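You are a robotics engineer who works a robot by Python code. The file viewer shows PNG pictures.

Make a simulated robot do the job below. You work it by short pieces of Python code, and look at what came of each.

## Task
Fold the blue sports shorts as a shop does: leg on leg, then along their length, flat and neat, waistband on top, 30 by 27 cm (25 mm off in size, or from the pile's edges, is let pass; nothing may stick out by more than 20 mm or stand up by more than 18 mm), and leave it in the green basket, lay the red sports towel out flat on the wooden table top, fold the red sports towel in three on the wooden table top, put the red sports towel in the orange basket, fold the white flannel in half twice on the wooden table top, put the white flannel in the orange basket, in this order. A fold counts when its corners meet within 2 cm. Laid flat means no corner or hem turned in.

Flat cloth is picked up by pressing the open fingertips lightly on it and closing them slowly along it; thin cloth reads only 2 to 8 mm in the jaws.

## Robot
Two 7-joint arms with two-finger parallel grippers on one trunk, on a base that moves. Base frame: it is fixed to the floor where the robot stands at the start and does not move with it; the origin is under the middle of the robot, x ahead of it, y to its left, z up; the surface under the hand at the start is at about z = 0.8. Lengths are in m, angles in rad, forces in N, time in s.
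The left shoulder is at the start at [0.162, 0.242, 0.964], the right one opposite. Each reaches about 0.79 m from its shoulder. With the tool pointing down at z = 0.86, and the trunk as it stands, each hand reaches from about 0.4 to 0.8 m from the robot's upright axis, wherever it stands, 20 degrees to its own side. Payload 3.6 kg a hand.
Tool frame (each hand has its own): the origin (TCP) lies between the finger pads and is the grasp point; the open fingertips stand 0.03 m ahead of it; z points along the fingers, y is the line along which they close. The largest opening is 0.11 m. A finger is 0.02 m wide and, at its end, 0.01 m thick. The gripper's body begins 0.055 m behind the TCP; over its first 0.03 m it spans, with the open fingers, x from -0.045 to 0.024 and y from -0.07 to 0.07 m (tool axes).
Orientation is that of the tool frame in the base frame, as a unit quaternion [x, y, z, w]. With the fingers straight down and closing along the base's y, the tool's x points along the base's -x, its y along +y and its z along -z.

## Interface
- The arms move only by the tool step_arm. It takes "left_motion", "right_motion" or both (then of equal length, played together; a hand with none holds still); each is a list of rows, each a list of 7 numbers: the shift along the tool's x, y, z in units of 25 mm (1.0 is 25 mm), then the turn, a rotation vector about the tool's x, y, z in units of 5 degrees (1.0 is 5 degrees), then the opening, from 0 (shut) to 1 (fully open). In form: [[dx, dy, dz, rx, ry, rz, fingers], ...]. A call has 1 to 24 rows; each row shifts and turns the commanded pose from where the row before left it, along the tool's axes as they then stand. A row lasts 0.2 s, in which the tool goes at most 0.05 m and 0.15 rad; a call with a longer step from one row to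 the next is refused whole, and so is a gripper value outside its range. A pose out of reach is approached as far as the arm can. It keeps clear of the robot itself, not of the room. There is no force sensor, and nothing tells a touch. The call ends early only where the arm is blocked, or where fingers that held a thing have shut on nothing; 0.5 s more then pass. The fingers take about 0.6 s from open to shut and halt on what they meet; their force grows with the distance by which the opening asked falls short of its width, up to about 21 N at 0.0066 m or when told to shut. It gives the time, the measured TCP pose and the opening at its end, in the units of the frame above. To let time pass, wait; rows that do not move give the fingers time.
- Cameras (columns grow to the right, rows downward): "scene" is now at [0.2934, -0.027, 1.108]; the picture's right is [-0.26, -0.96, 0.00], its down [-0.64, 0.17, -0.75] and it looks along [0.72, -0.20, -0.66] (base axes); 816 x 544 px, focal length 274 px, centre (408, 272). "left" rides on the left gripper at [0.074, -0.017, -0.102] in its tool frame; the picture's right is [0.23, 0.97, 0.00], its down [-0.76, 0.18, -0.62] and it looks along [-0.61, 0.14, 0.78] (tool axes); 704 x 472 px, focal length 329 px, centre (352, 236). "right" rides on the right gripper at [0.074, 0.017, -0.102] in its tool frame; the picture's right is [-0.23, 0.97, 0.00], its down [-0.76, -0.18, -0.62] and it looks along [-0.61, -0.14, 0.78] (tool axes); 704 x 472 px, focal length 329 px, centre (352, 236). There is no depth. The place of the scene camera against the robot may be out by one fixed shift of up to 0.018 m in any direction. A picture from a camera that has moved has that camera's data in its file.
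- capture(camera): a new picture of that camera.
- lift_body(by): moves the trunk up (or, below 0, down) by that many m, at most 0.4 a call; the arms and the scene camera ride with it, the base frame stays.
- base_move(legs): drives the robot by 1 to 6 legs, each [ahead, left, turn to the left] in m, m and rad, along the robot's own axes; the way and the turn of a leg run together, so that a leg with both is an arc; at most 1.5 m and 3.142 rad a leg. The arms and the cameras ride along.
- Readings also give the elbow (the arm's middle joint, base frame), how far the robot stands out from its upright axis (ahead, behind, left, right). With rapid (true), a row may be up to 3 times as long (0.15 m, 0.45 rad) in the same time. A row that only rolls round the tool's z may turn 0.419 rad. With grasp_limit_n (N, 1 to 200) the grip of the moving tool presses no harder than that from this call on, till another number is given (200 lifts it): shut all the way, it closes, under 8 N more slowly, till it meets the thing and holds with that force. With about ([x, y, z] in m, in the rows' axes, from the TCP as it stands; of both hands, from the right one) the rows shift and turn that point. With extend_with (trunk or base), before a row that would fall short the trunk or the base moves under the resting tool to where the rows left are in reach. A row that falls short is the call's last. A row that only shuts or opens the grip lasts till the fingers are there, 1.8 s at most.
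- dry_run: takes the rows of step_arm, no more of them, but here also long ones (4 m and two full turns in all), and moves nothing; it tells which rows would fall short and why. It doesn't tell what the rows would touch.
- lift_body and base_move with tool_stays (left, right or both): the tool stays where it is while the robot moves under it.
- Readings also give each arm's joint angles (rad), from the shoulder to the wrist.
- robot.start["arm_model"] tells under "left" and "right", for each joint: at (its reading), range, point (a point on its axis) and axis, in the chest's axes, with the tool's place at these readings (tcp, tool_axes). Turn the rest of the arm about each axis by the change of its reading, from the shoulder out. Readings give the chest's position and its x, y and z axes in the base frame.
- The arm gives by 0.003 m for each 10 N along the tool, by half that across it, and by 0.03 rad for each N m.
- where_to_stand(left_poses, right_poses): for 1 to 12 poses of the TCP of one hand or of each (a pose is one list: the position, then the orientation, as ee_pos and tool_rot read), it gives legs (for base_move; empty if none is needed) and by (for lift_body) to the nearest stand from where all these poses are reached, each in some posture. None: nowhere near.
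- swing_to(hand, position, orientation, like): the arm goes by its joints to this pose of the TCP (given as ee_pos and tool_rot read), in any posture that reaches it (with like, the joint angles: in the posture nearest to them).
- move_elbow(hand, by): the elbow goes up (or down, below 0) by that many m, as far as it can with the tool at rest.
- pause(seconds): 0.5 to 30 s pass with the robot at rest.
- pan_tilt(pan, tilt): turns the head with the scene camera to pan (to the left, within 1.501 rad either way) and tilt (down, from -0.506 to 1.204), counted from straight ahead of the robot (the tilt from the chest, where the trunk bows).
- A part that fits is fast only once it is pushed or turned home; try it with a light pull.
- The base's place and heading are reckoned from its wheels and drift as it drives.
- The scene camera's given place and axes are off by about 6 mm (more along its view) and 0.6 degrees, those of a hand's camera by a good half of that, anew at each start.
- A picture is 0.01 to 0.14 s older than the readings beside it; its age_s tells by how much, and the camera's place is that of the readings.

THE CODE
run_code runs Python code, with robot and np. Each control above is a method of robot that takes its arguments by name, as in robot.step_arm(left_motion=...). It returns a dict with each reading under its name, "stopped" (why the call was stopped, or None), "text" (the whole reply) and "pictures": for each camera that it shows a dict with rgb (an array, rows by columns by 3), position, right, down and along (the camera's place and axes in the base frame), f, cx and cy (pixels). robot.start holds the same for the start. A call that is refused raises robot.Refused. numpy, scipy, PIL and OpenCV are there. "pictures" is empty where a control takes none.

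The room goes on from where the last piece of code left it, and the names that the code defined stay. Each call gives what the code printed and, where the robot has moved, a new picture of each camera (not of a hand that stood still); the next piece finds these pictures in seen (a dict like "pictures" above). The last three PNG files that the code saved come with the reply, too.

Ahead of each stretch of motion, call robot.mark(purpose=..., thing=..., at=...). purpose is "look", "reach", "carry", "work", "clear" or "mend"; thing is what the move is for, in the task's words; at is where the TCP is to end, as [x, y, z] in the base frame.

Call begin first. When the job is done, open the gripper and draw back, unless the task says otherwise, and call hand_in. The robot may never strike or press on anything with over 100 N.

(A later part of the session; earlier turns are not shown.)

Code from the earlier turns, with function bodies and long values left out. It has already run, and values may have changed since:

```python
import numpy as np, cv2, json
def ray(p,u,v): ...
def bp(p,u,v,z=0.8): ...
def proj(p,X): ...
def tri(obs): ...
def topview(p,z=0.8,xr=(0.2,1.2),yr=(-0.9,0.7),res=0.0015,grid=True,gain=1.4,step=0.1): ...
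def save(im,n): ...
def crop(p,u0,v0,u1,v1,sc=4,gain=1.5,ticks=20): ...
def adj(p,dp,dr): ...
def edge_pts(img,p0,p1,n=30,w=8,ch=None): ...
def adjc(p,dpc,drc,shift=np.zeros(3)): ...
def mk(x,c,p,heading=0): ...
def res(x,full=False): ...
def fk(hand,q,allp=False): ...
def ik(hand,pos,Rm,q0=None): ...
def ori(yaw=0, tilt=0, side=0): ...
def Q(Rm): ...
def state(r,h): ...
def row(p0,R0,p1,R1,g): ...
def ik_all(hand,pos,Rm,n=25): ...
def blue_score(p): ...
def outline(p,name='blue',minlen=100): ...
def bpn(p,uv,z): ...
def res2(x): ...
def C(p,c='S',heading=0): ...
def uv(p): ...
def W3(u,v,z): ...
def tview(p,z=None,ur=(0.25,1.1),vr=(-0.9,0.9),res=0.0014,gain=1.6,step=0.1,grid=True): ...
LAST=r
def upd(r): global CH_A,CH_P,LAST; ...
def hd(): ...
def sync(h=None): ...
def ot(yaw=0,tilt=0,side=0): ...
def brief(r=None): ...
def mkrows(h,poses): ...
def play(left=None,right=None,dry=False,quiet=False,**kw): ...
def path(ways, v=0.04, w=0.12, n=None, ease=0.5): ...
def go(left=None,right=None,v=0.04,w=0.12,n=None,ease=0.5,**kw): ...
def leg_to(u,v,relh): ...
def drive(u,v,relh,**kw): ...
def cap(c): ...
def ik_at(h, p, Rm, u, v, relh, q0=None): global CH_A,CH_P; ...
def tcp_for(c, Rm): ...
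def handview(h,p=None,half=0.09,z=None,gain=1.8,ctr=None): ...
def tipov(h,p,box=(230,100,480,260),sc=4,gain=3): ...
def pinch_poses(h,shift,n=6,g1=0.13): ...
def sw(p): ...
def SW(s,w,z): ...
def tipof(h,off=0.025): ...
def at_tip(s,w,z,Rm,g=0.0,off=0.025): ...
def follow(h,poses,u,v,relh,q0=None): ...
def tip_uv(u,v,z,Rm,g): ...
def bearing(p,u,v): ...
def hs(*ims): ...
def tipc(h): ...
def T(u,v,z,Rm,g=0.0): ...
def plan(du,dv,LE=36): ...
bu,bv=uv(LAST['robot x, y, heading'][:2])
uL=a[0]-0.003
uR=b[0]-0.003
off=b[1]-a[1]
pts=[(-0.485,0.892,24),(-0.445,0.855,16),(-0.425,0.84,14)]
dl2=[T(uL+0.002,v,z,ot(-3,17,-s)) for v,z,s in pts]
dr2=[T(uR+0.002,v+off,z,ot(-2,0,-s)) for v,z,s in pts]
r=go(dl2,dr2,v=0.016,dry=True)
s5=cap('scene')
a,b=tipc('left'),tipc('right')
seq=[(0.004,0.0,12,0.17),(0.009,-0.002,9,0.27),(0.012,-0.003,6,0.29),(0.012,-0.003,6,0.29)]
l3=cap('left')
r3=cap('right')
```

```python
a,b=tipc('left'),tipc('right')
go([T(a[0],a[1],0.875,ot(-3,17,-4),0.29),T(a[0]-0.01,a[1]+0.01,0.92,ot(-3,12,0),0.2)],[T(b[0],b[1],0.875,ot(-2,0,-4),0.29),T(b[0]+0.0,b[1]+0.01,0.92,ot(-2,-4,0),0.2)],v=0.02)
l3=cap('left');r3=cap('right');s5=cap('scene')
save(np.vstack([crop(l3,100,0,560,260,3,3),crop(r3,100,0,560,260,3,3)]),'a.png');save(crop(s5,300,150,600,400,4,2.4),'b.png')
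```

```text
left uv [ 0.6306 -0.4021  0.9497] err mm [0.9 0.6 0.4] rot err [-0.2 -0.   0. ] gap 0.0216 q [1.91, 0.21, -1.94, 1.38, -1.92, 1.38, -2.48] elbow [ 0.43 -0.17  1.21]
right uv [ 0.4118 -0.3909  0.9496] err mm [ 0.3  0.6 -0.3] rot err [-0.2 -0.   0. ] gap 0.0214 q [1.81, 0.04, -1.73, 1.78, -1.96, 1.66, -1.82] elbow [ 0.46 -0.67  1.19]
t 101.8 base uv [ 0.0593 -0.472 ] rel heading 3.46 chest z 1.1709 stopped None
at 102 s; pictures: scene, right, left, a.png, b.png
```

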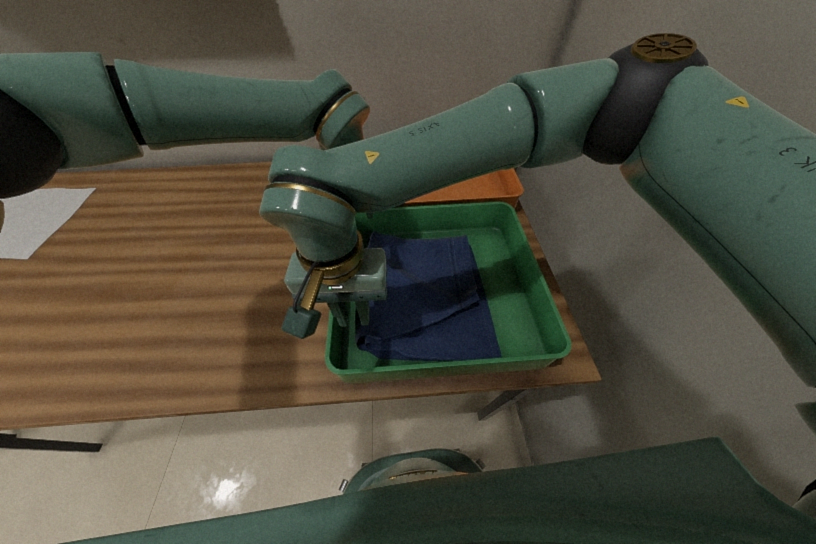

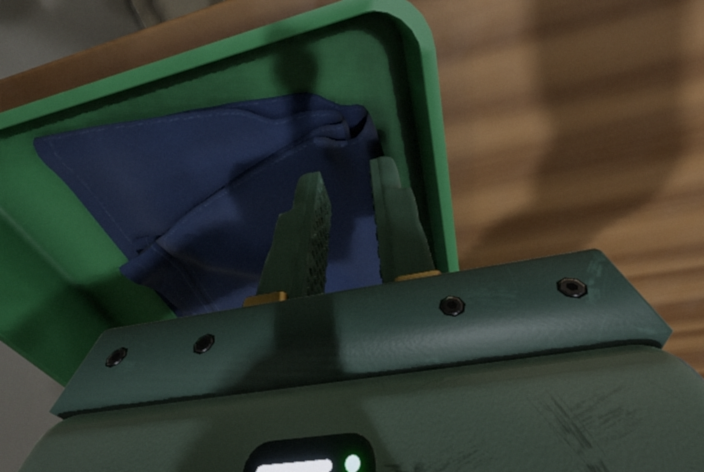

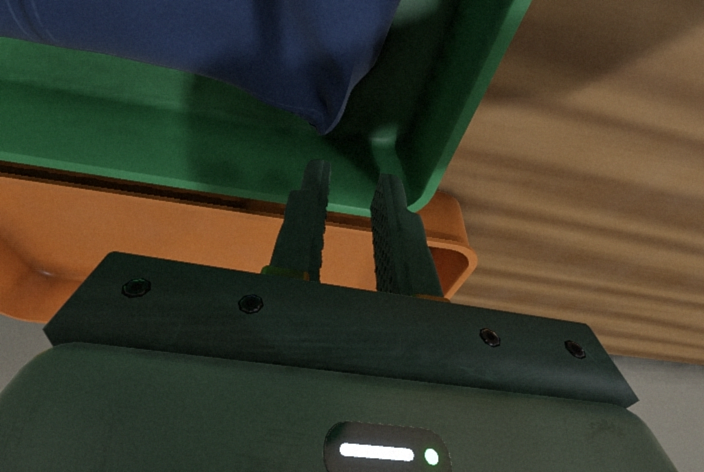

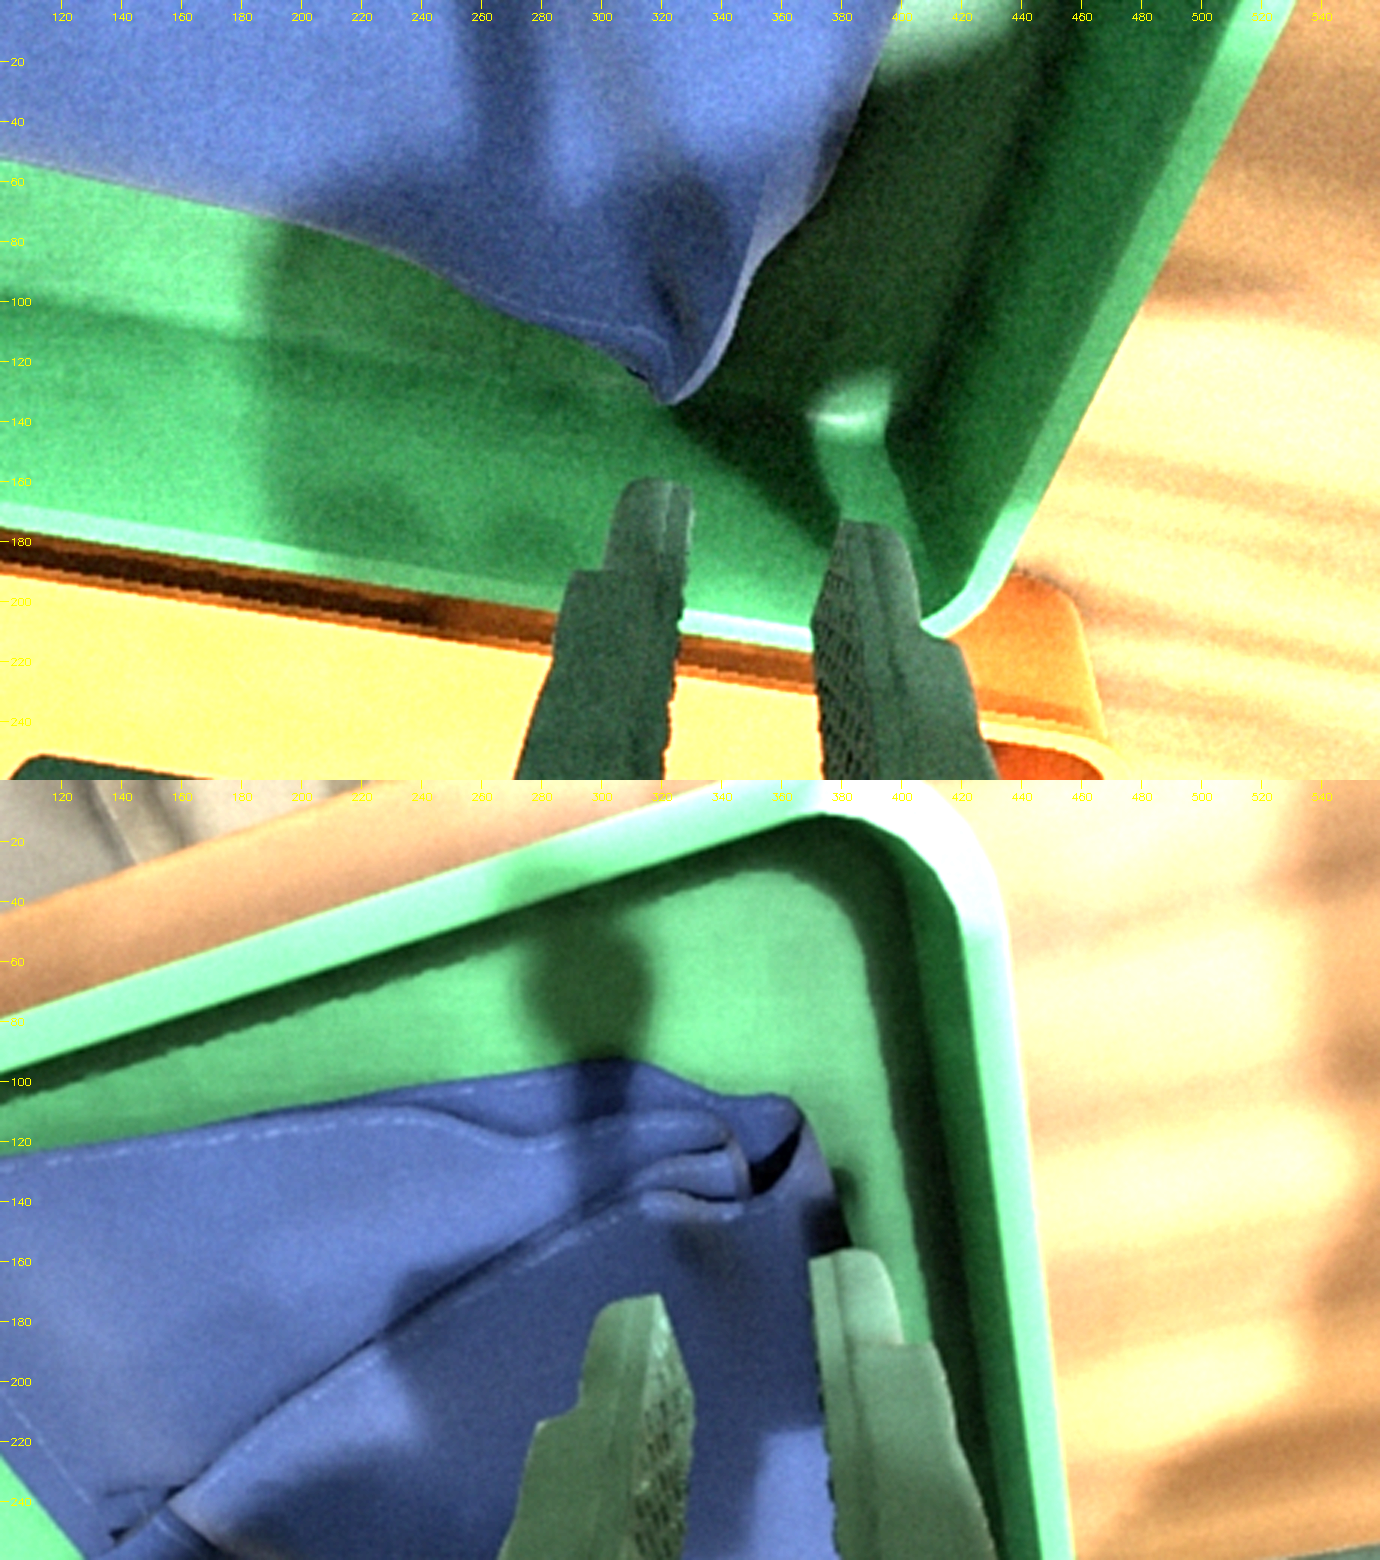

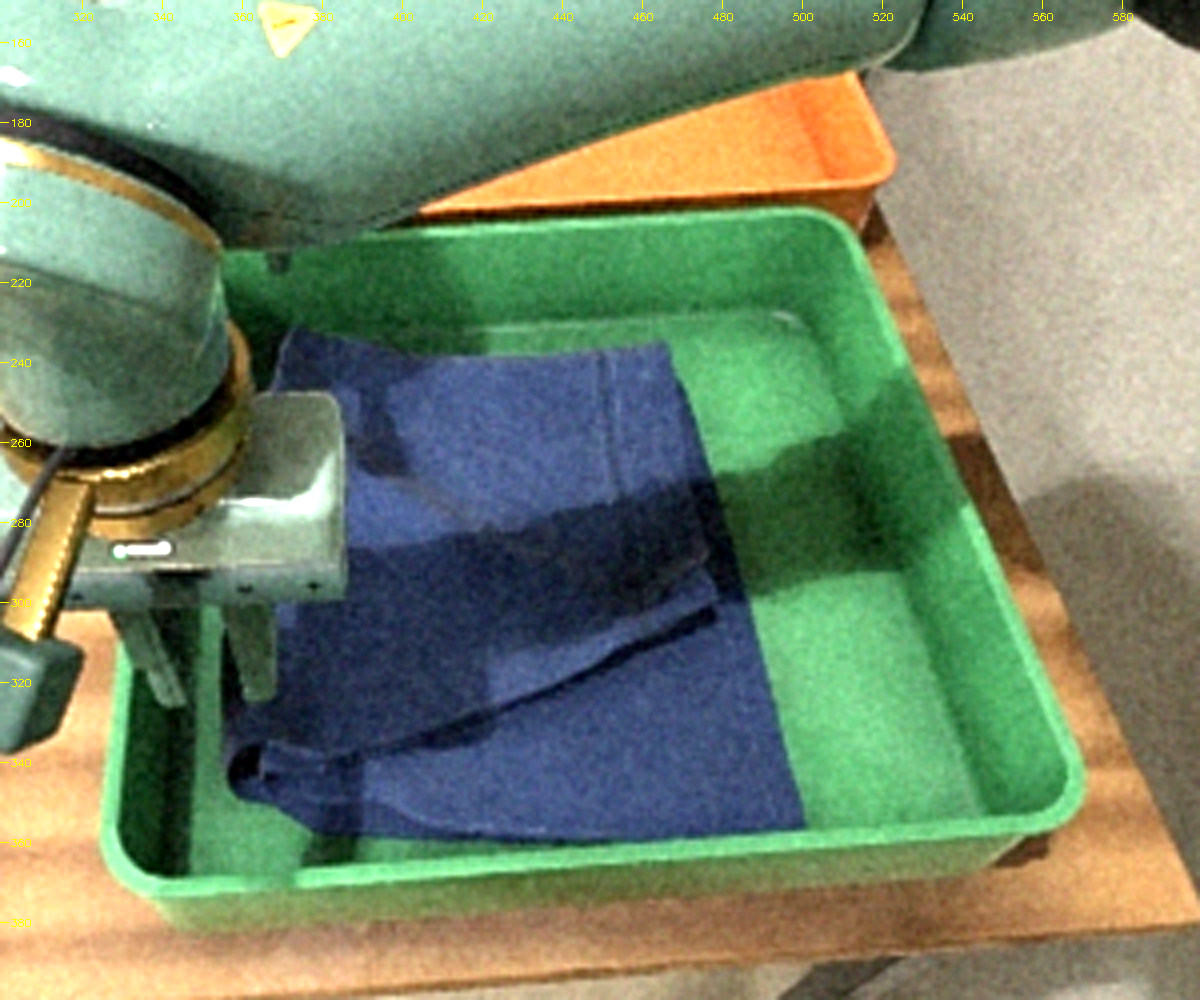

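```python
for nm,o in(('far crest',[(s5,373.5,231.5),(l3,323.5,133.5)]),('near top edge',[(s5,365,338),(r3,347,141)]),('near inner',[(s5,364,344),(r3,347,128)]),('waist outer top',[(s5,477,300),(r3,120,270)]),('waist notch',[(s5,461,306),(r3,156,239)]),('bottom leg notch',[(s5,381,358),(r3,312,93)]),('leg2 notch',[(s5,397,350),(r3,275,119)])):
    X,e=tri(o);print(nm,uv(X).round(3),e)
print('hem corner',uv(bp(r3,35,140,0.813)).round(3),'waist far',uv(bp(s5,466.5,235,0.826)).round(3),uv(bp(s5,500,356,0.813)).round(3))
save(hs(tview(s5,z=0.82,ur=(0.32,0.72),vr=(-0.74,-0.33),res=0.0006,gain=2.4,step=0.05),tview(r3,z=0.815,ur=(0.32,0.72),vr=(-0.74,-0.33),res=0.0006,gain=2.6,step=0.05)),'t1.png')
```

```text
far crest [ 0.641 -0.418  0.869] [array([ 1.5, -1.1]), array([ 6.8, -2.9])]
near top edge [ 0.41  -0.397  0.843] [array([ 0.3, -1.1]), array([ 0.2, -3.3])]
near inner [ 0.403 -0.395  0.837] [array([ 0.6, -1.7]), array([ 0.6, -5.1])]
waist outer top [ 0.465 -0.606  0.85 ] [array([-0.1, -0.6]), array([-0.5, -1.5])]
waist notch [ 0.46  -0.578  0.831] [array([0.1, 1.8]), array([1. , 3.9])]
bottom leg notch [ 0.387 -0.42   0.794] [array([-0. ,  0.1]), array([-0. ,  0.2])]
leg2 notch [ 0.396 -0.451  0.804] [array([-0.1,  0.3]), array([-0.1,  0.7])]
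hem corner [ 0.362 -0.63   0.813] waist far [ 0.65  -0.627  0.826] [ 0.368 -0.634  0.813]
at 102 s; pictures: t1.png
```

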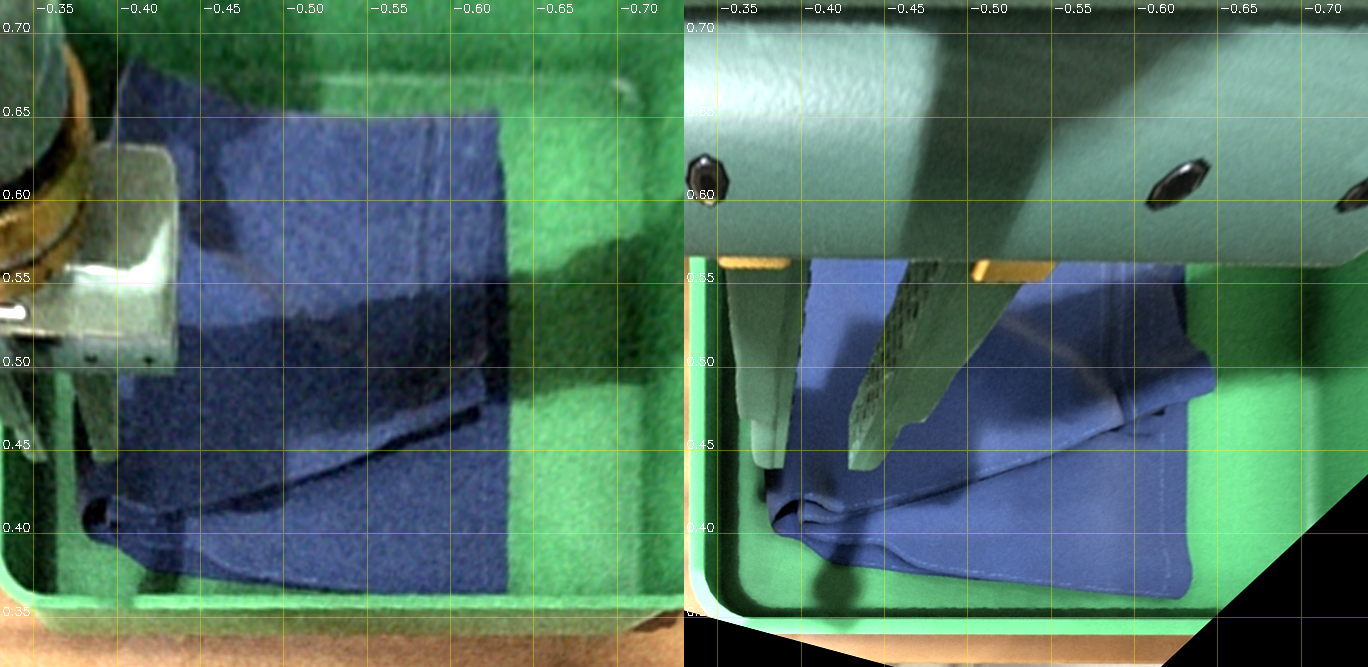

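```python
RLp=ot(-3,6);RRp=ot(-2,0)
robot.mark(purpose="work",thing="blue sports shorts",at=W3(0.44,-0.39,0.862).round(3).tolist())
wl=[T(0.64,-0.455,0.895,RLp,0),T(0.64,-0.462,0.85,RLp,0),T(0.64,-0.455,0.834,RLp,0)]
wr=[T(0.44,-0.415,0.895,RRp,0),T(0.442,-0.425,0.85,RRp,0),T(0.442,-0.424,0.833,RRp,0)]
wl2=[T(0.64,-0.425,0.832,RLp,0),T(0.64,-0.398,0.831,RLp,0)]
wr2=[T(0.442,-0.41,0.832,RRp,0),T(0.442,-0.396,0.832,RRp,0)]
r=go(wl+wl2,wr+wr2,dry=True)
if 'every row' in r['text']:
    go(wl,wr,v=0.02)
    go(wl2,wr2,v=0.008)
    l3=cap('left');r3=cap('right');s5=cap('scene')
    save(np.vstack([crop(l3,100,0,560,260,3,3),crop(r3,100,0,560,260,3,3)]),'a.png');save(crop(s5,300,150,600,400,4,2.4),'b.png')
```

```text
DRY every row is in reach
left uv [ 0.6381 -0.4542  0.8643] err mm [1.2 0.7 0.5] rot err [-0.2  0.1  0.2] gap 0.0 q [1.7, -0.04, -1.96, 0.97, -1.85, 1.37, -2.61] elbow [ 0.43 -0.25  1.15]
right uv [ 0.4424 -0.4235  0.8631] err mm [0.4 0.5 0.1] rot err [-0.2  0.  -0. ] gap 0.0 q [1.67, 0.11, -1.88, 1.77, -2.14, 1.52, -1.81] elbow [ 0.46 -0.7   1.14]
t 103.6 base uv [ 0.0593 -0.472 ] rel heading 3.46 chest z 1.1716 stopped None
left uv [ 0.6378 -0.3976  0.8614] err mm [1.  0.3 0.6] rot err [-0.2 -0.   0.2] gap 0.0 q [1.72, 0.12, -1.98, 1.14, -1.86, 1.32, -2.6] elbow [ 0.43 -0.2   1.15]
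right uv [ 0.442  -0.3954  0.8622] err mm [0.  0.6 0.2] rot err [-0.1  0.  -0. ] gap 0.0 q [1.66, 0.02, -1.87, 1.67, -2.12, 1.53, -1.82] elbow [ 0.46 -0.67  1.14]
t 105.9 base uv [ 0.0593 -0.472 ] rel heading 3.46 chest z 1.1716 stopped None
at 106 s; pictures: scene, right, left, a.png, b.png
```

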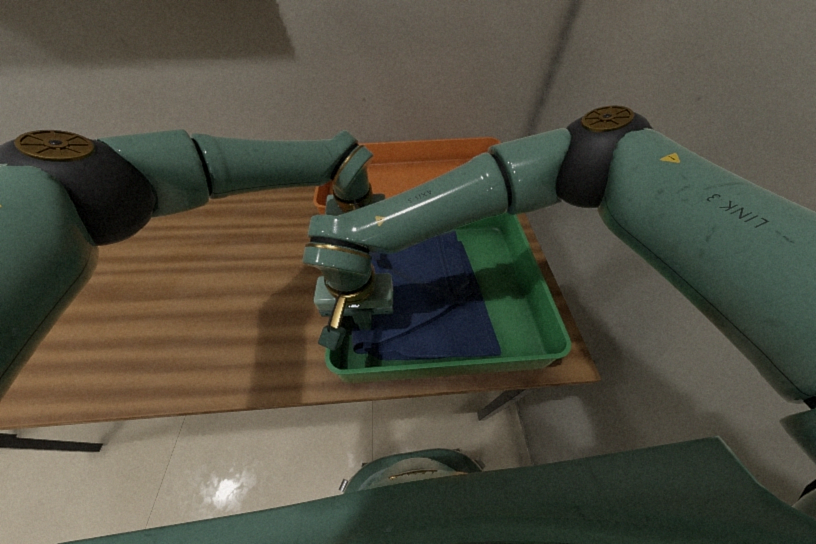

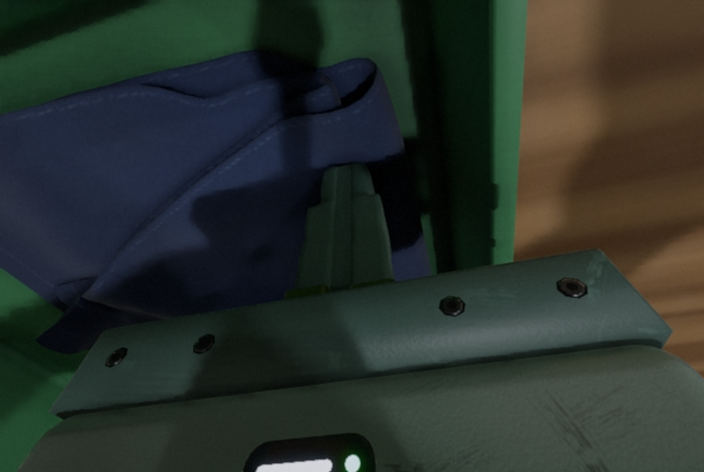

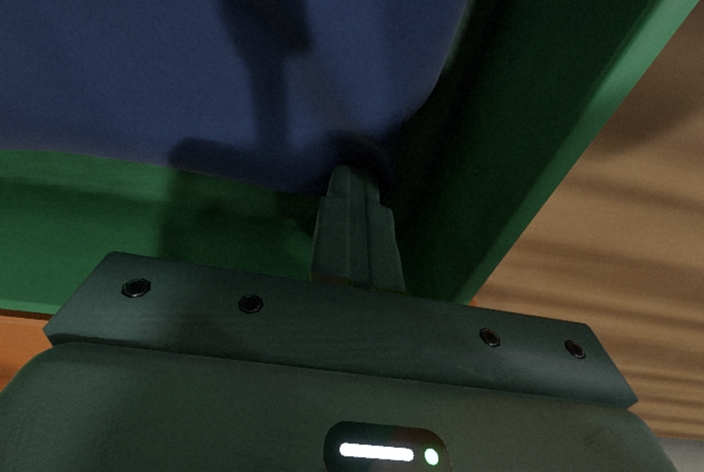

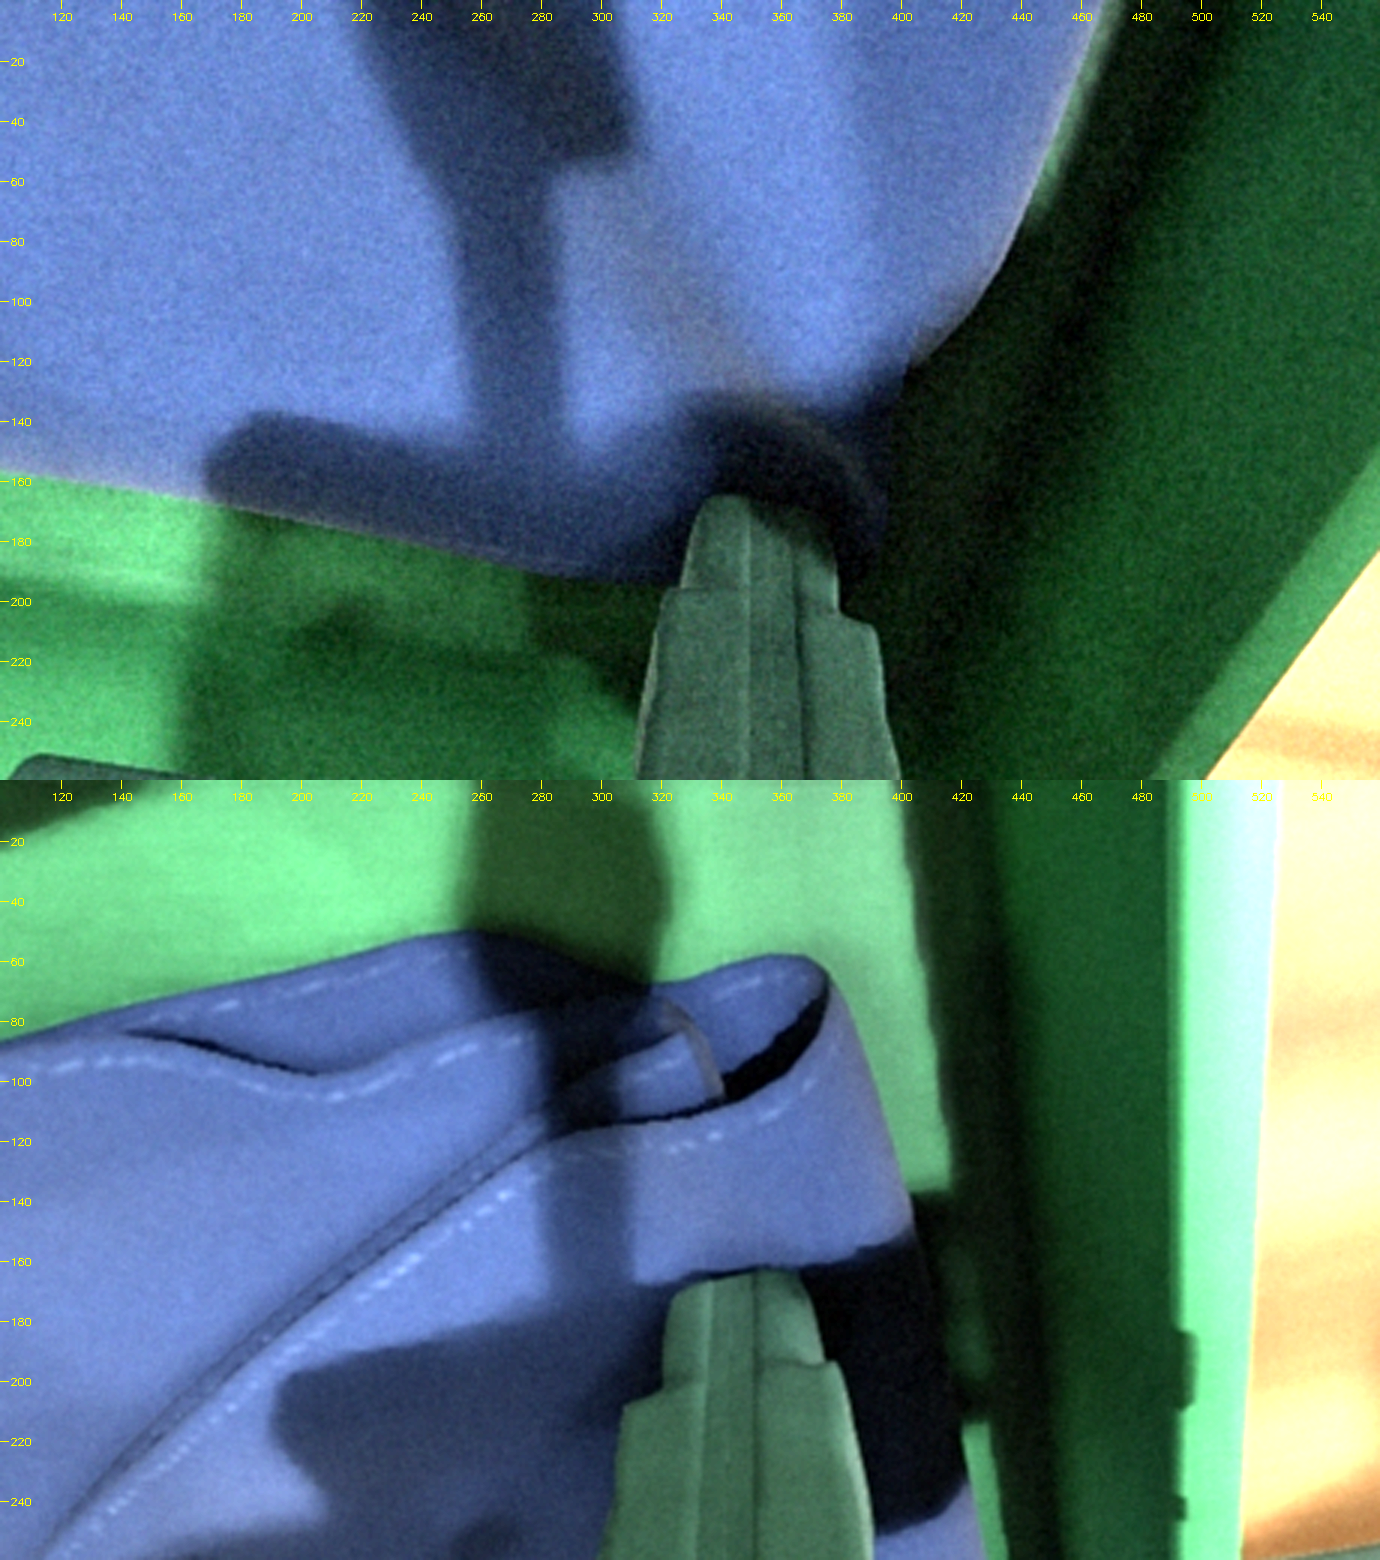

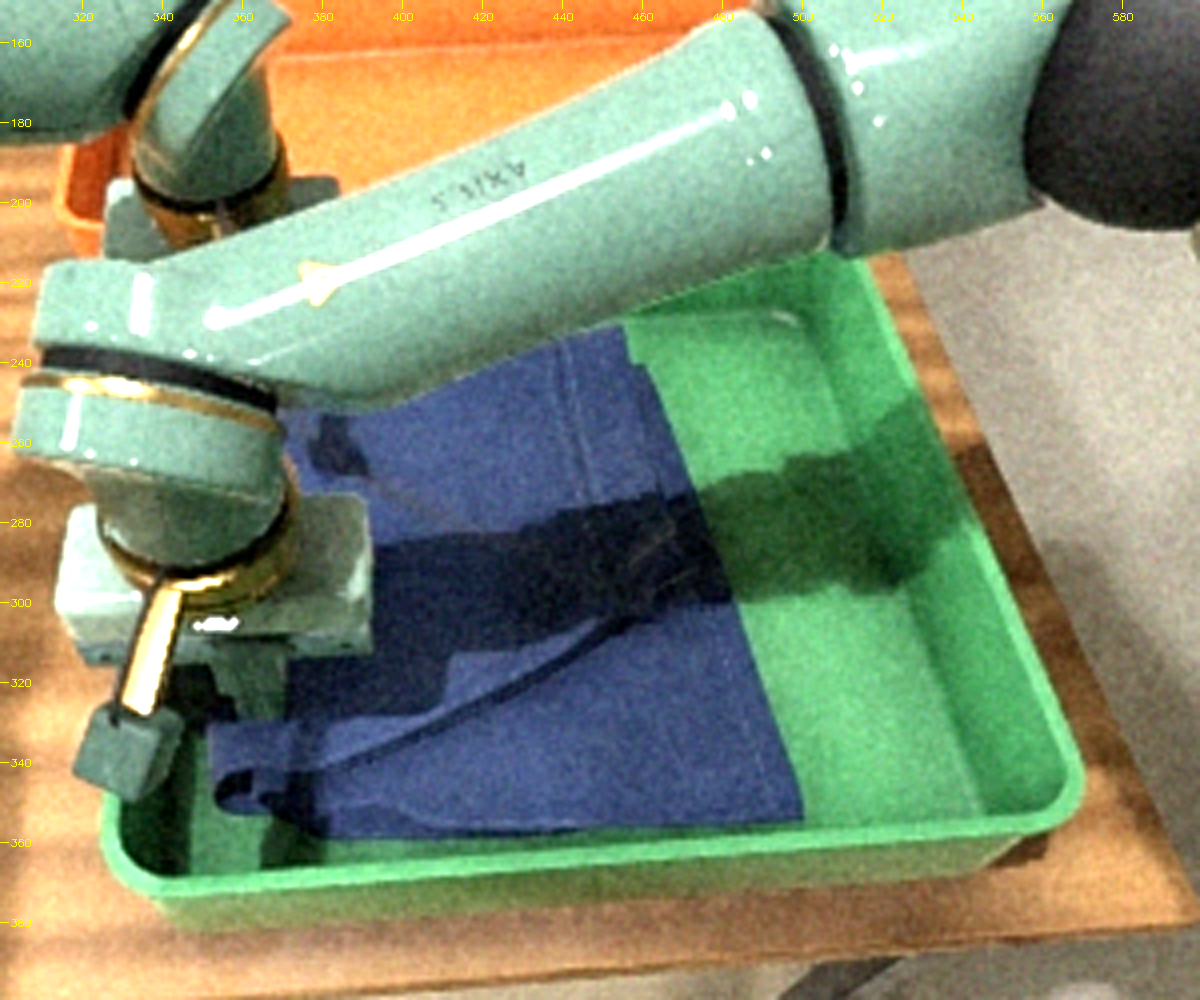

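```python
robot.mark(purpose="clear",thing="blue sports shorts",at=W3(0.43,-0.53,0.98).round(3).tolist())
wl=[T(0.64,-0.40,0.875,RLp,0),T(0.58,-0.38,0.97,ot(-3,-2),0)]
wr=[T(0.442,-0.398,0.875,RRp,0),T(0.43,-0.53,0.96,ot(-2,0,-15),0)]
r=go(wl,wr,dry=True);print(follow('right',wr,bu,bv,3.46))
if 'every row' in r['text']:
    go(wl,wr,v=0.03)
    l3=cap('left');r3=cap('right');s5=cap('scene')
    save(crop(s5,300,150,600,400,4,2.4),'b.png');print(LAST['stands out'])
```

```text
DRY every row is in reach
[([1.74, 0.05, -1.81, 1.73, -2.07, 1.59, -1.84], 0.0, 0.0, [0.46, -0.68, 1.16]), ([2.03, 0.28, -1.85, 2.02, -1.93, 1.86, -1.98], 0.0, 0.0, [0.45, -0.75, 1.25])]
left uv [ 0.5821 -0.379   1.0001] err mm [1.  1.1 0.1] rot err [-0.   0.1 -0.1] gap 0.0 q [2.01, 0.28, -1.91, 1.43, -1.73, 1.65, -2.68] elbow [ 0.42 -0.15  1.24]
right uv [ 0.4303 -0.5215  0.9891] err mm [-0.   0.7  0.1] rot err [-0.  -0.3  0.1] gap 0.0 q [2.04, 0.28, -1.85, 2.02, -1.93, 1.86, -1.97] elbow [ 0.45 -0.75  1.25]
t 107.9 base uv [ 0.0593 -0.472 ] rel heading 3.46 chest z 1.1706 stopped None
[0.6, 0.31, 0.38, 0.36]
at 108 s; pictures: scene, right, left, b.png
```

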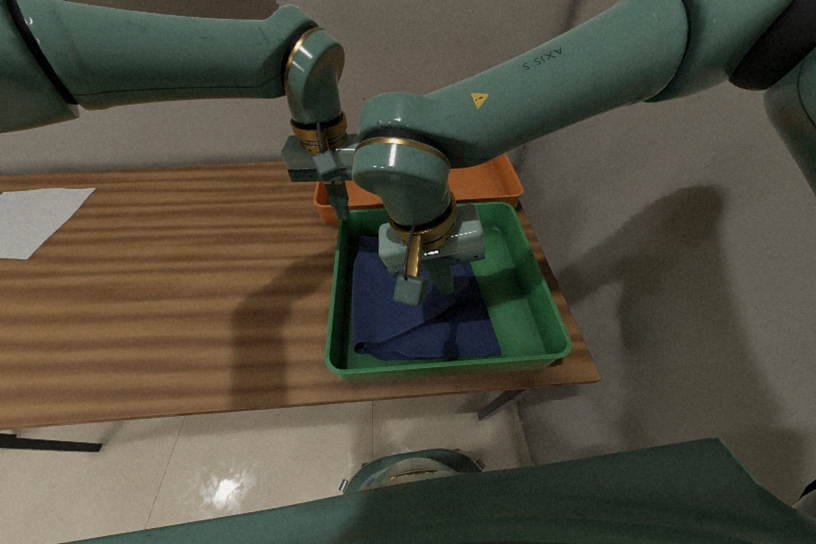

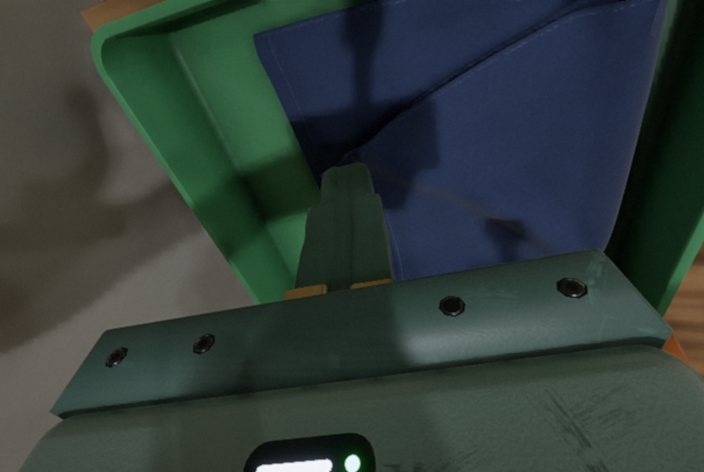

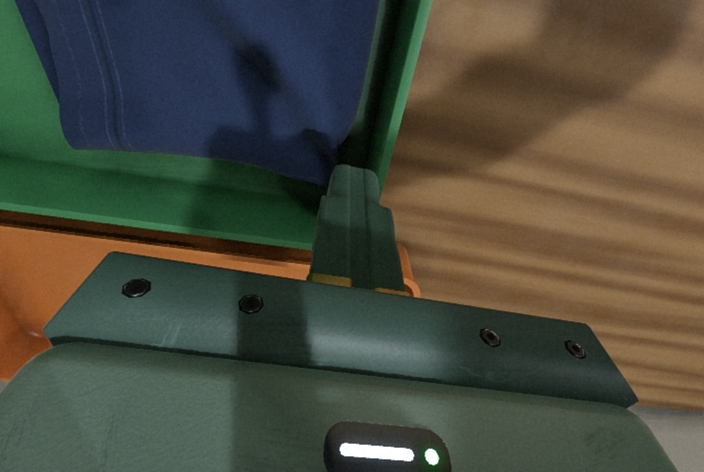

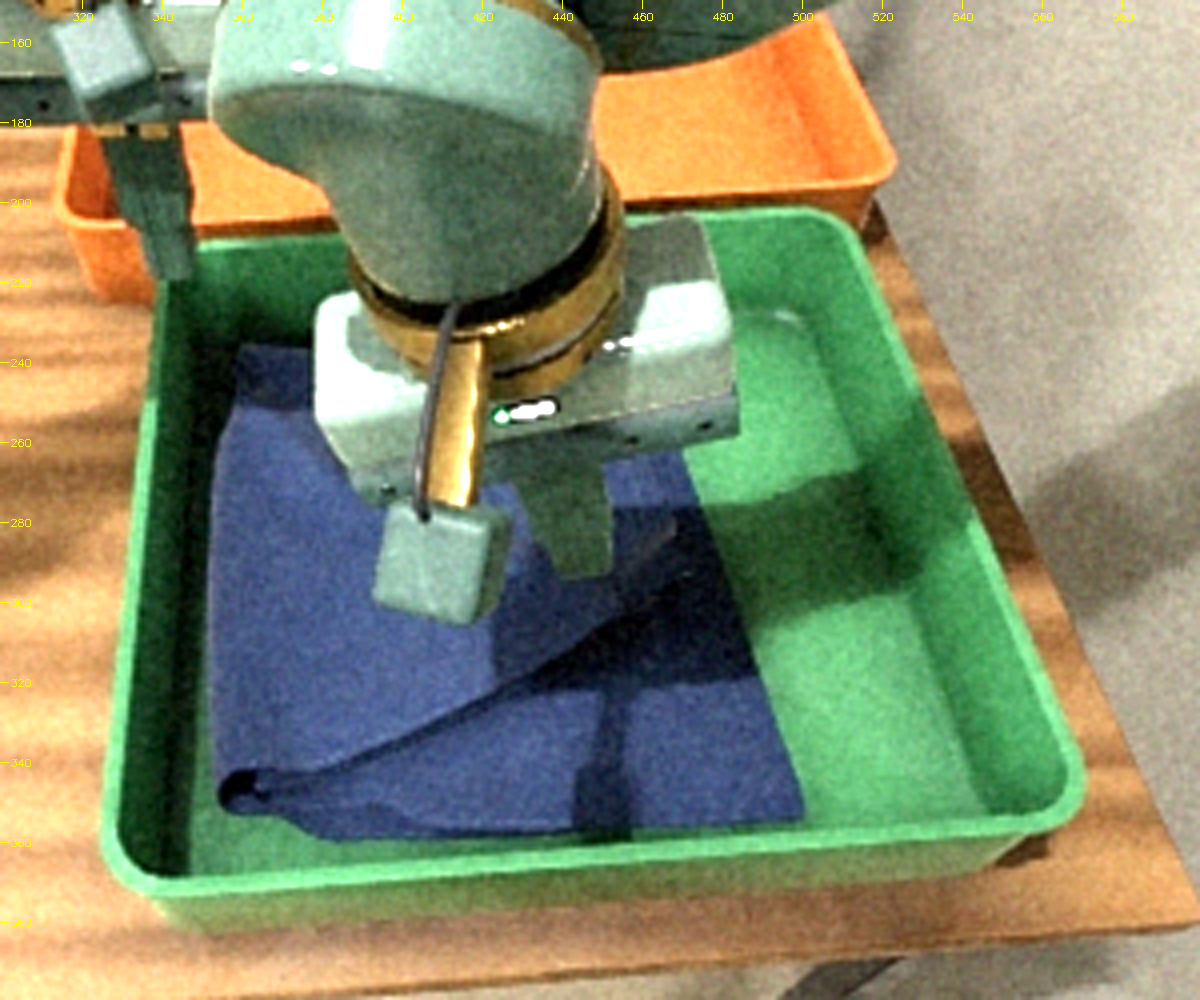

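```python
kw=dict(ur=(0.33,0.71),vr=(-0.68,-0.34),res=0.0007,step=0.05)
save(hs(tview(s5,z=0.818,gain=2.4,**kw),tview(r3,z=0.815,gain=2.6,**kw),tview(l3,z=0.82,gain=2.6,**kw)),'t1.png')
save(crop(r3,240,0,500,260,4,3.2),'a.png')
```

```text
at 108 s; pictures: t1.png, a.png
```

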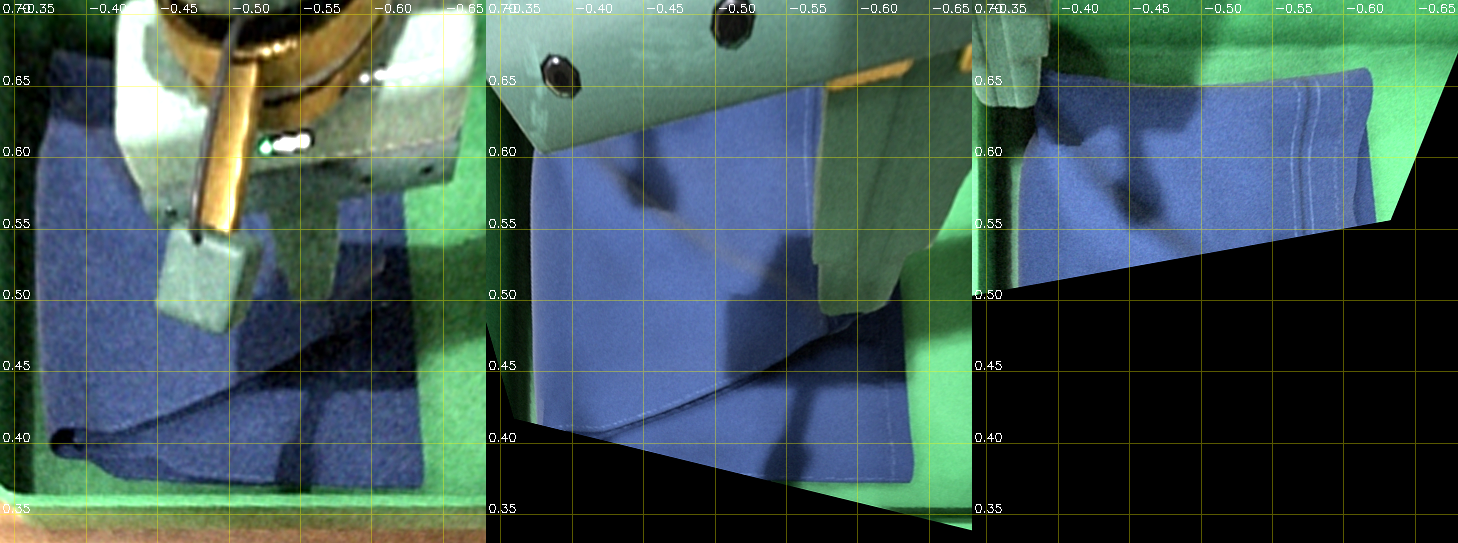

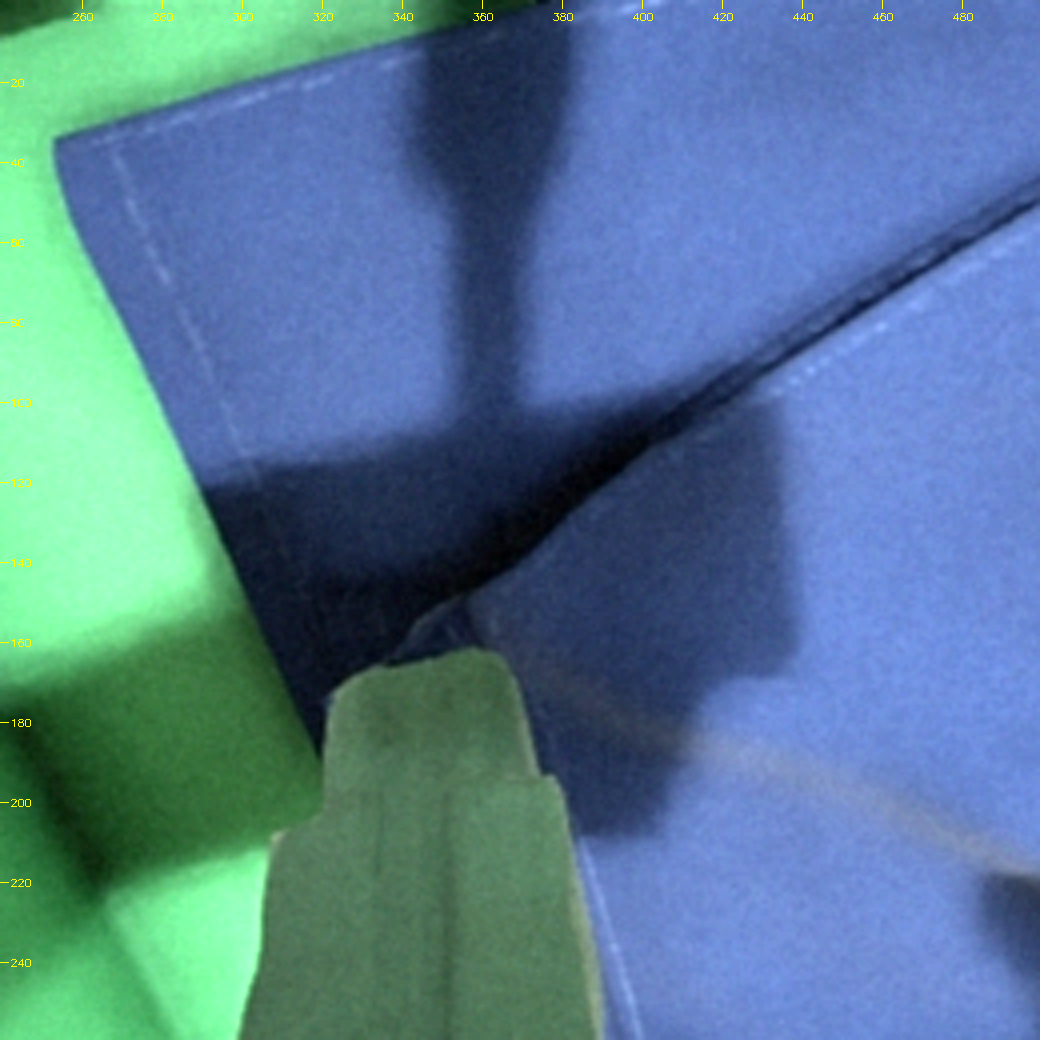

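```python
RRp=ot(-2,0,-24)
wr=[T(0.53,-0.575,0.89,RRp,0),T(0.555,-0.585,0.848,RRp,0),T(0.545,-0.586,0.834,RRp,0),T(0.50,-0.588,0.832,RRp,0),T(0.465,-0.59,0.831,RRp,0)]
wr2=[T(0.45,-0.585,0.86,RRp,0),T(0.42,-0.44,0.92,ot(-2,10,-25),0.5)]
wl=[T(0.57,-0.33,0.98,ot(-3,0),0)]*5
wl2=[T(0.57,-0.32,0.98,ot(-3,0),0.1),T(0.55,-0.22,0.99,ot(-3,0),0.5)]
r=go(wl+wl2,wr+wr2,dry=True);print([x[3] for x in follow('right',wr+wr2,bu,bv,3.46)])
robot.mark(purpose="work",thing="blue sports shorts",at=wr[-1][0].round(3).tolist())
if 'every row' in r['text']:
    go(wl[:2],wr[:2],v=0.025,quiet=True)
    go(None,wr[2:],v=0.012)
    r3=cap('right');save(crop(r3,200,60,500,260,4,3.2),'a.png')
```

```text
DRY every row is in reach
[[0.46, -0.73, 1.22], [0.46, -0.73, 1.19], [0.46, -0.73, 1.18], [0.46, -0.74, 1.18], [0.46, -0.75, 1.18], [0.46, -0.75, 1.2], [0.44, -0.61, 1.23]]
left uv [ 0.5712 -0.3288  1.0103] err mm [1.2 1.2 0.3] rot err [-0.4 -0.  -0.2] gap 0.0 q [2.05, 0.44, -1.92, 1.59, -1.76, 1.62, -2.67] elbow [ 0.4  -0.1   1.25]
right uv [ 0.4653 -0.5774  0.8581] err mm [-0.1  0.4 -0.3] rot err [-0.1 -0.1  0.1] gap 0.0 q [1.83, 0.26, -2.13, 1.86, -2.13, 1.74, -2.0] elbow [ 0.46 -0.75  1.18]
t 112.4 base uv [ 0.0593 -0.472 ] rel heading 3.46 chest z 1.1718 stopped None
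at 112 s; pictures: scene, right, left, a.png
```

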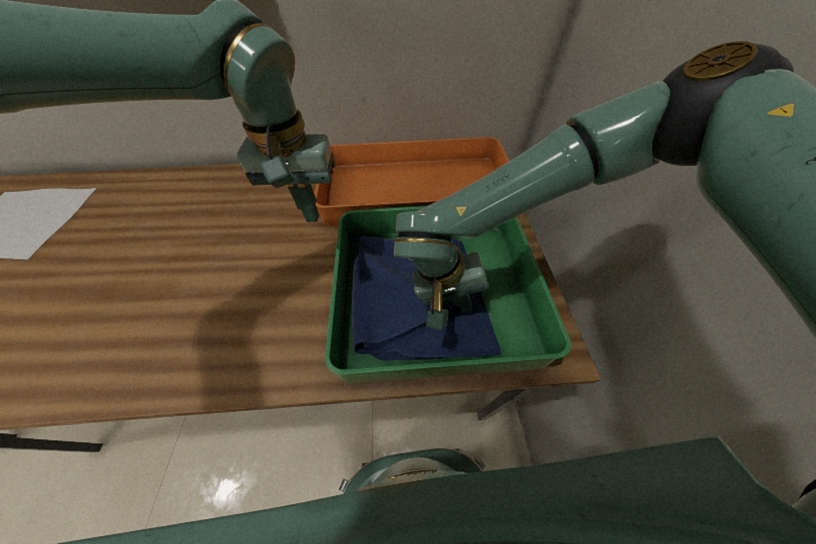

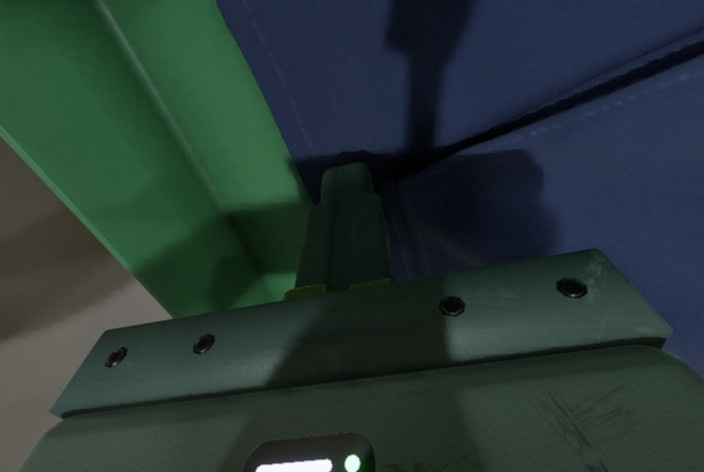

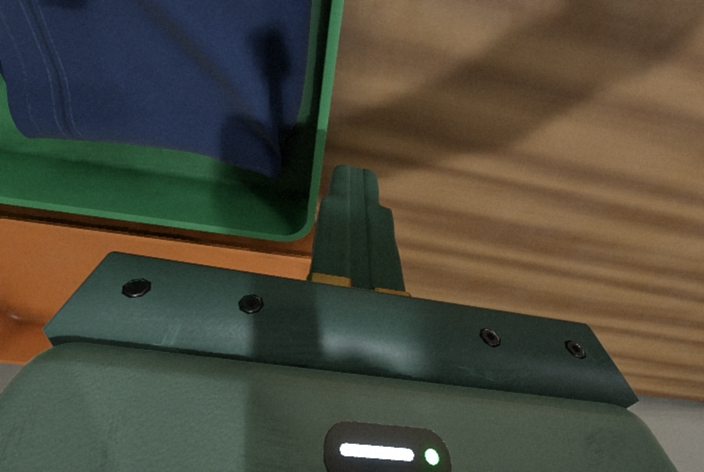

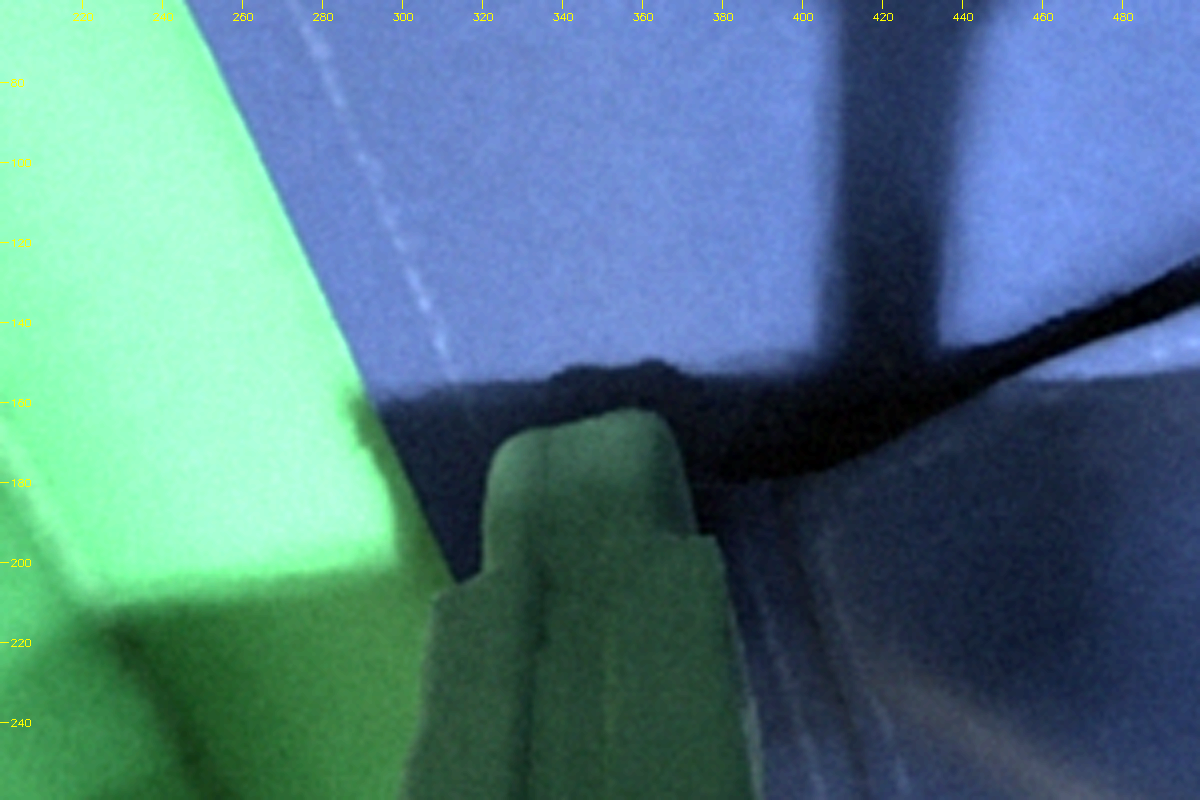

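```python
robot.mark(purpose="clear",thing="blue sports shorts",at=W3(0.41,-0.42,0.95).round(3).tolist())
wr2=[T(0.45,-0.58,0.862,RRp,0),T(0.41,-0.45,0.915,ot(-2,6,-20),0.7)]
wl2=[T(0.57,-0.30,0.98,ot(-3,0),0.1),T(0.56,-0.20,1.0,ot(-3,0),0.5)]
r=go(wl2,wr2,dry=True)
if 'every row' in r['text']:
    go(wl2,wr2,v=0.03)
    r9=cap('right');s6=cap('scene');l9=cap('left')
    save(crop(r9,60,0,560,280,3,3),'a.png');save(crop(s6,300,150,600,400,4,2.4),'b.png')
```

```text
DRY every row is in reach
left uv [ 0.5607 -0.1994  1.0292] err mm [ 0.7  0.6 -0.8] rot err [-0.2  0.2 -0.2] gap 0.055 q [2.17, 0.76, -2.02, 1.69, -1.78, 1.68, -2.93] elbow [ 0.34 -0.02  1.26]
right uv [ 0.4069 -0.439   0.9425] err mm [-0.5  0.6 -0.5] rot err [-0.3  0.1 -0.1] gap 0.0768 q [1.94, -0.09, -1.89, 1.81, -2.03, 1.91, -1.81] elbow [ 0.45 -0.64  1.22]
t 114.3 base uv [ 0.0593 -0.472 ] rel heading 3.46 chest z 1.1705 stopped None
at 114 s; pictures: scene, right, left, a.png, b.png
```

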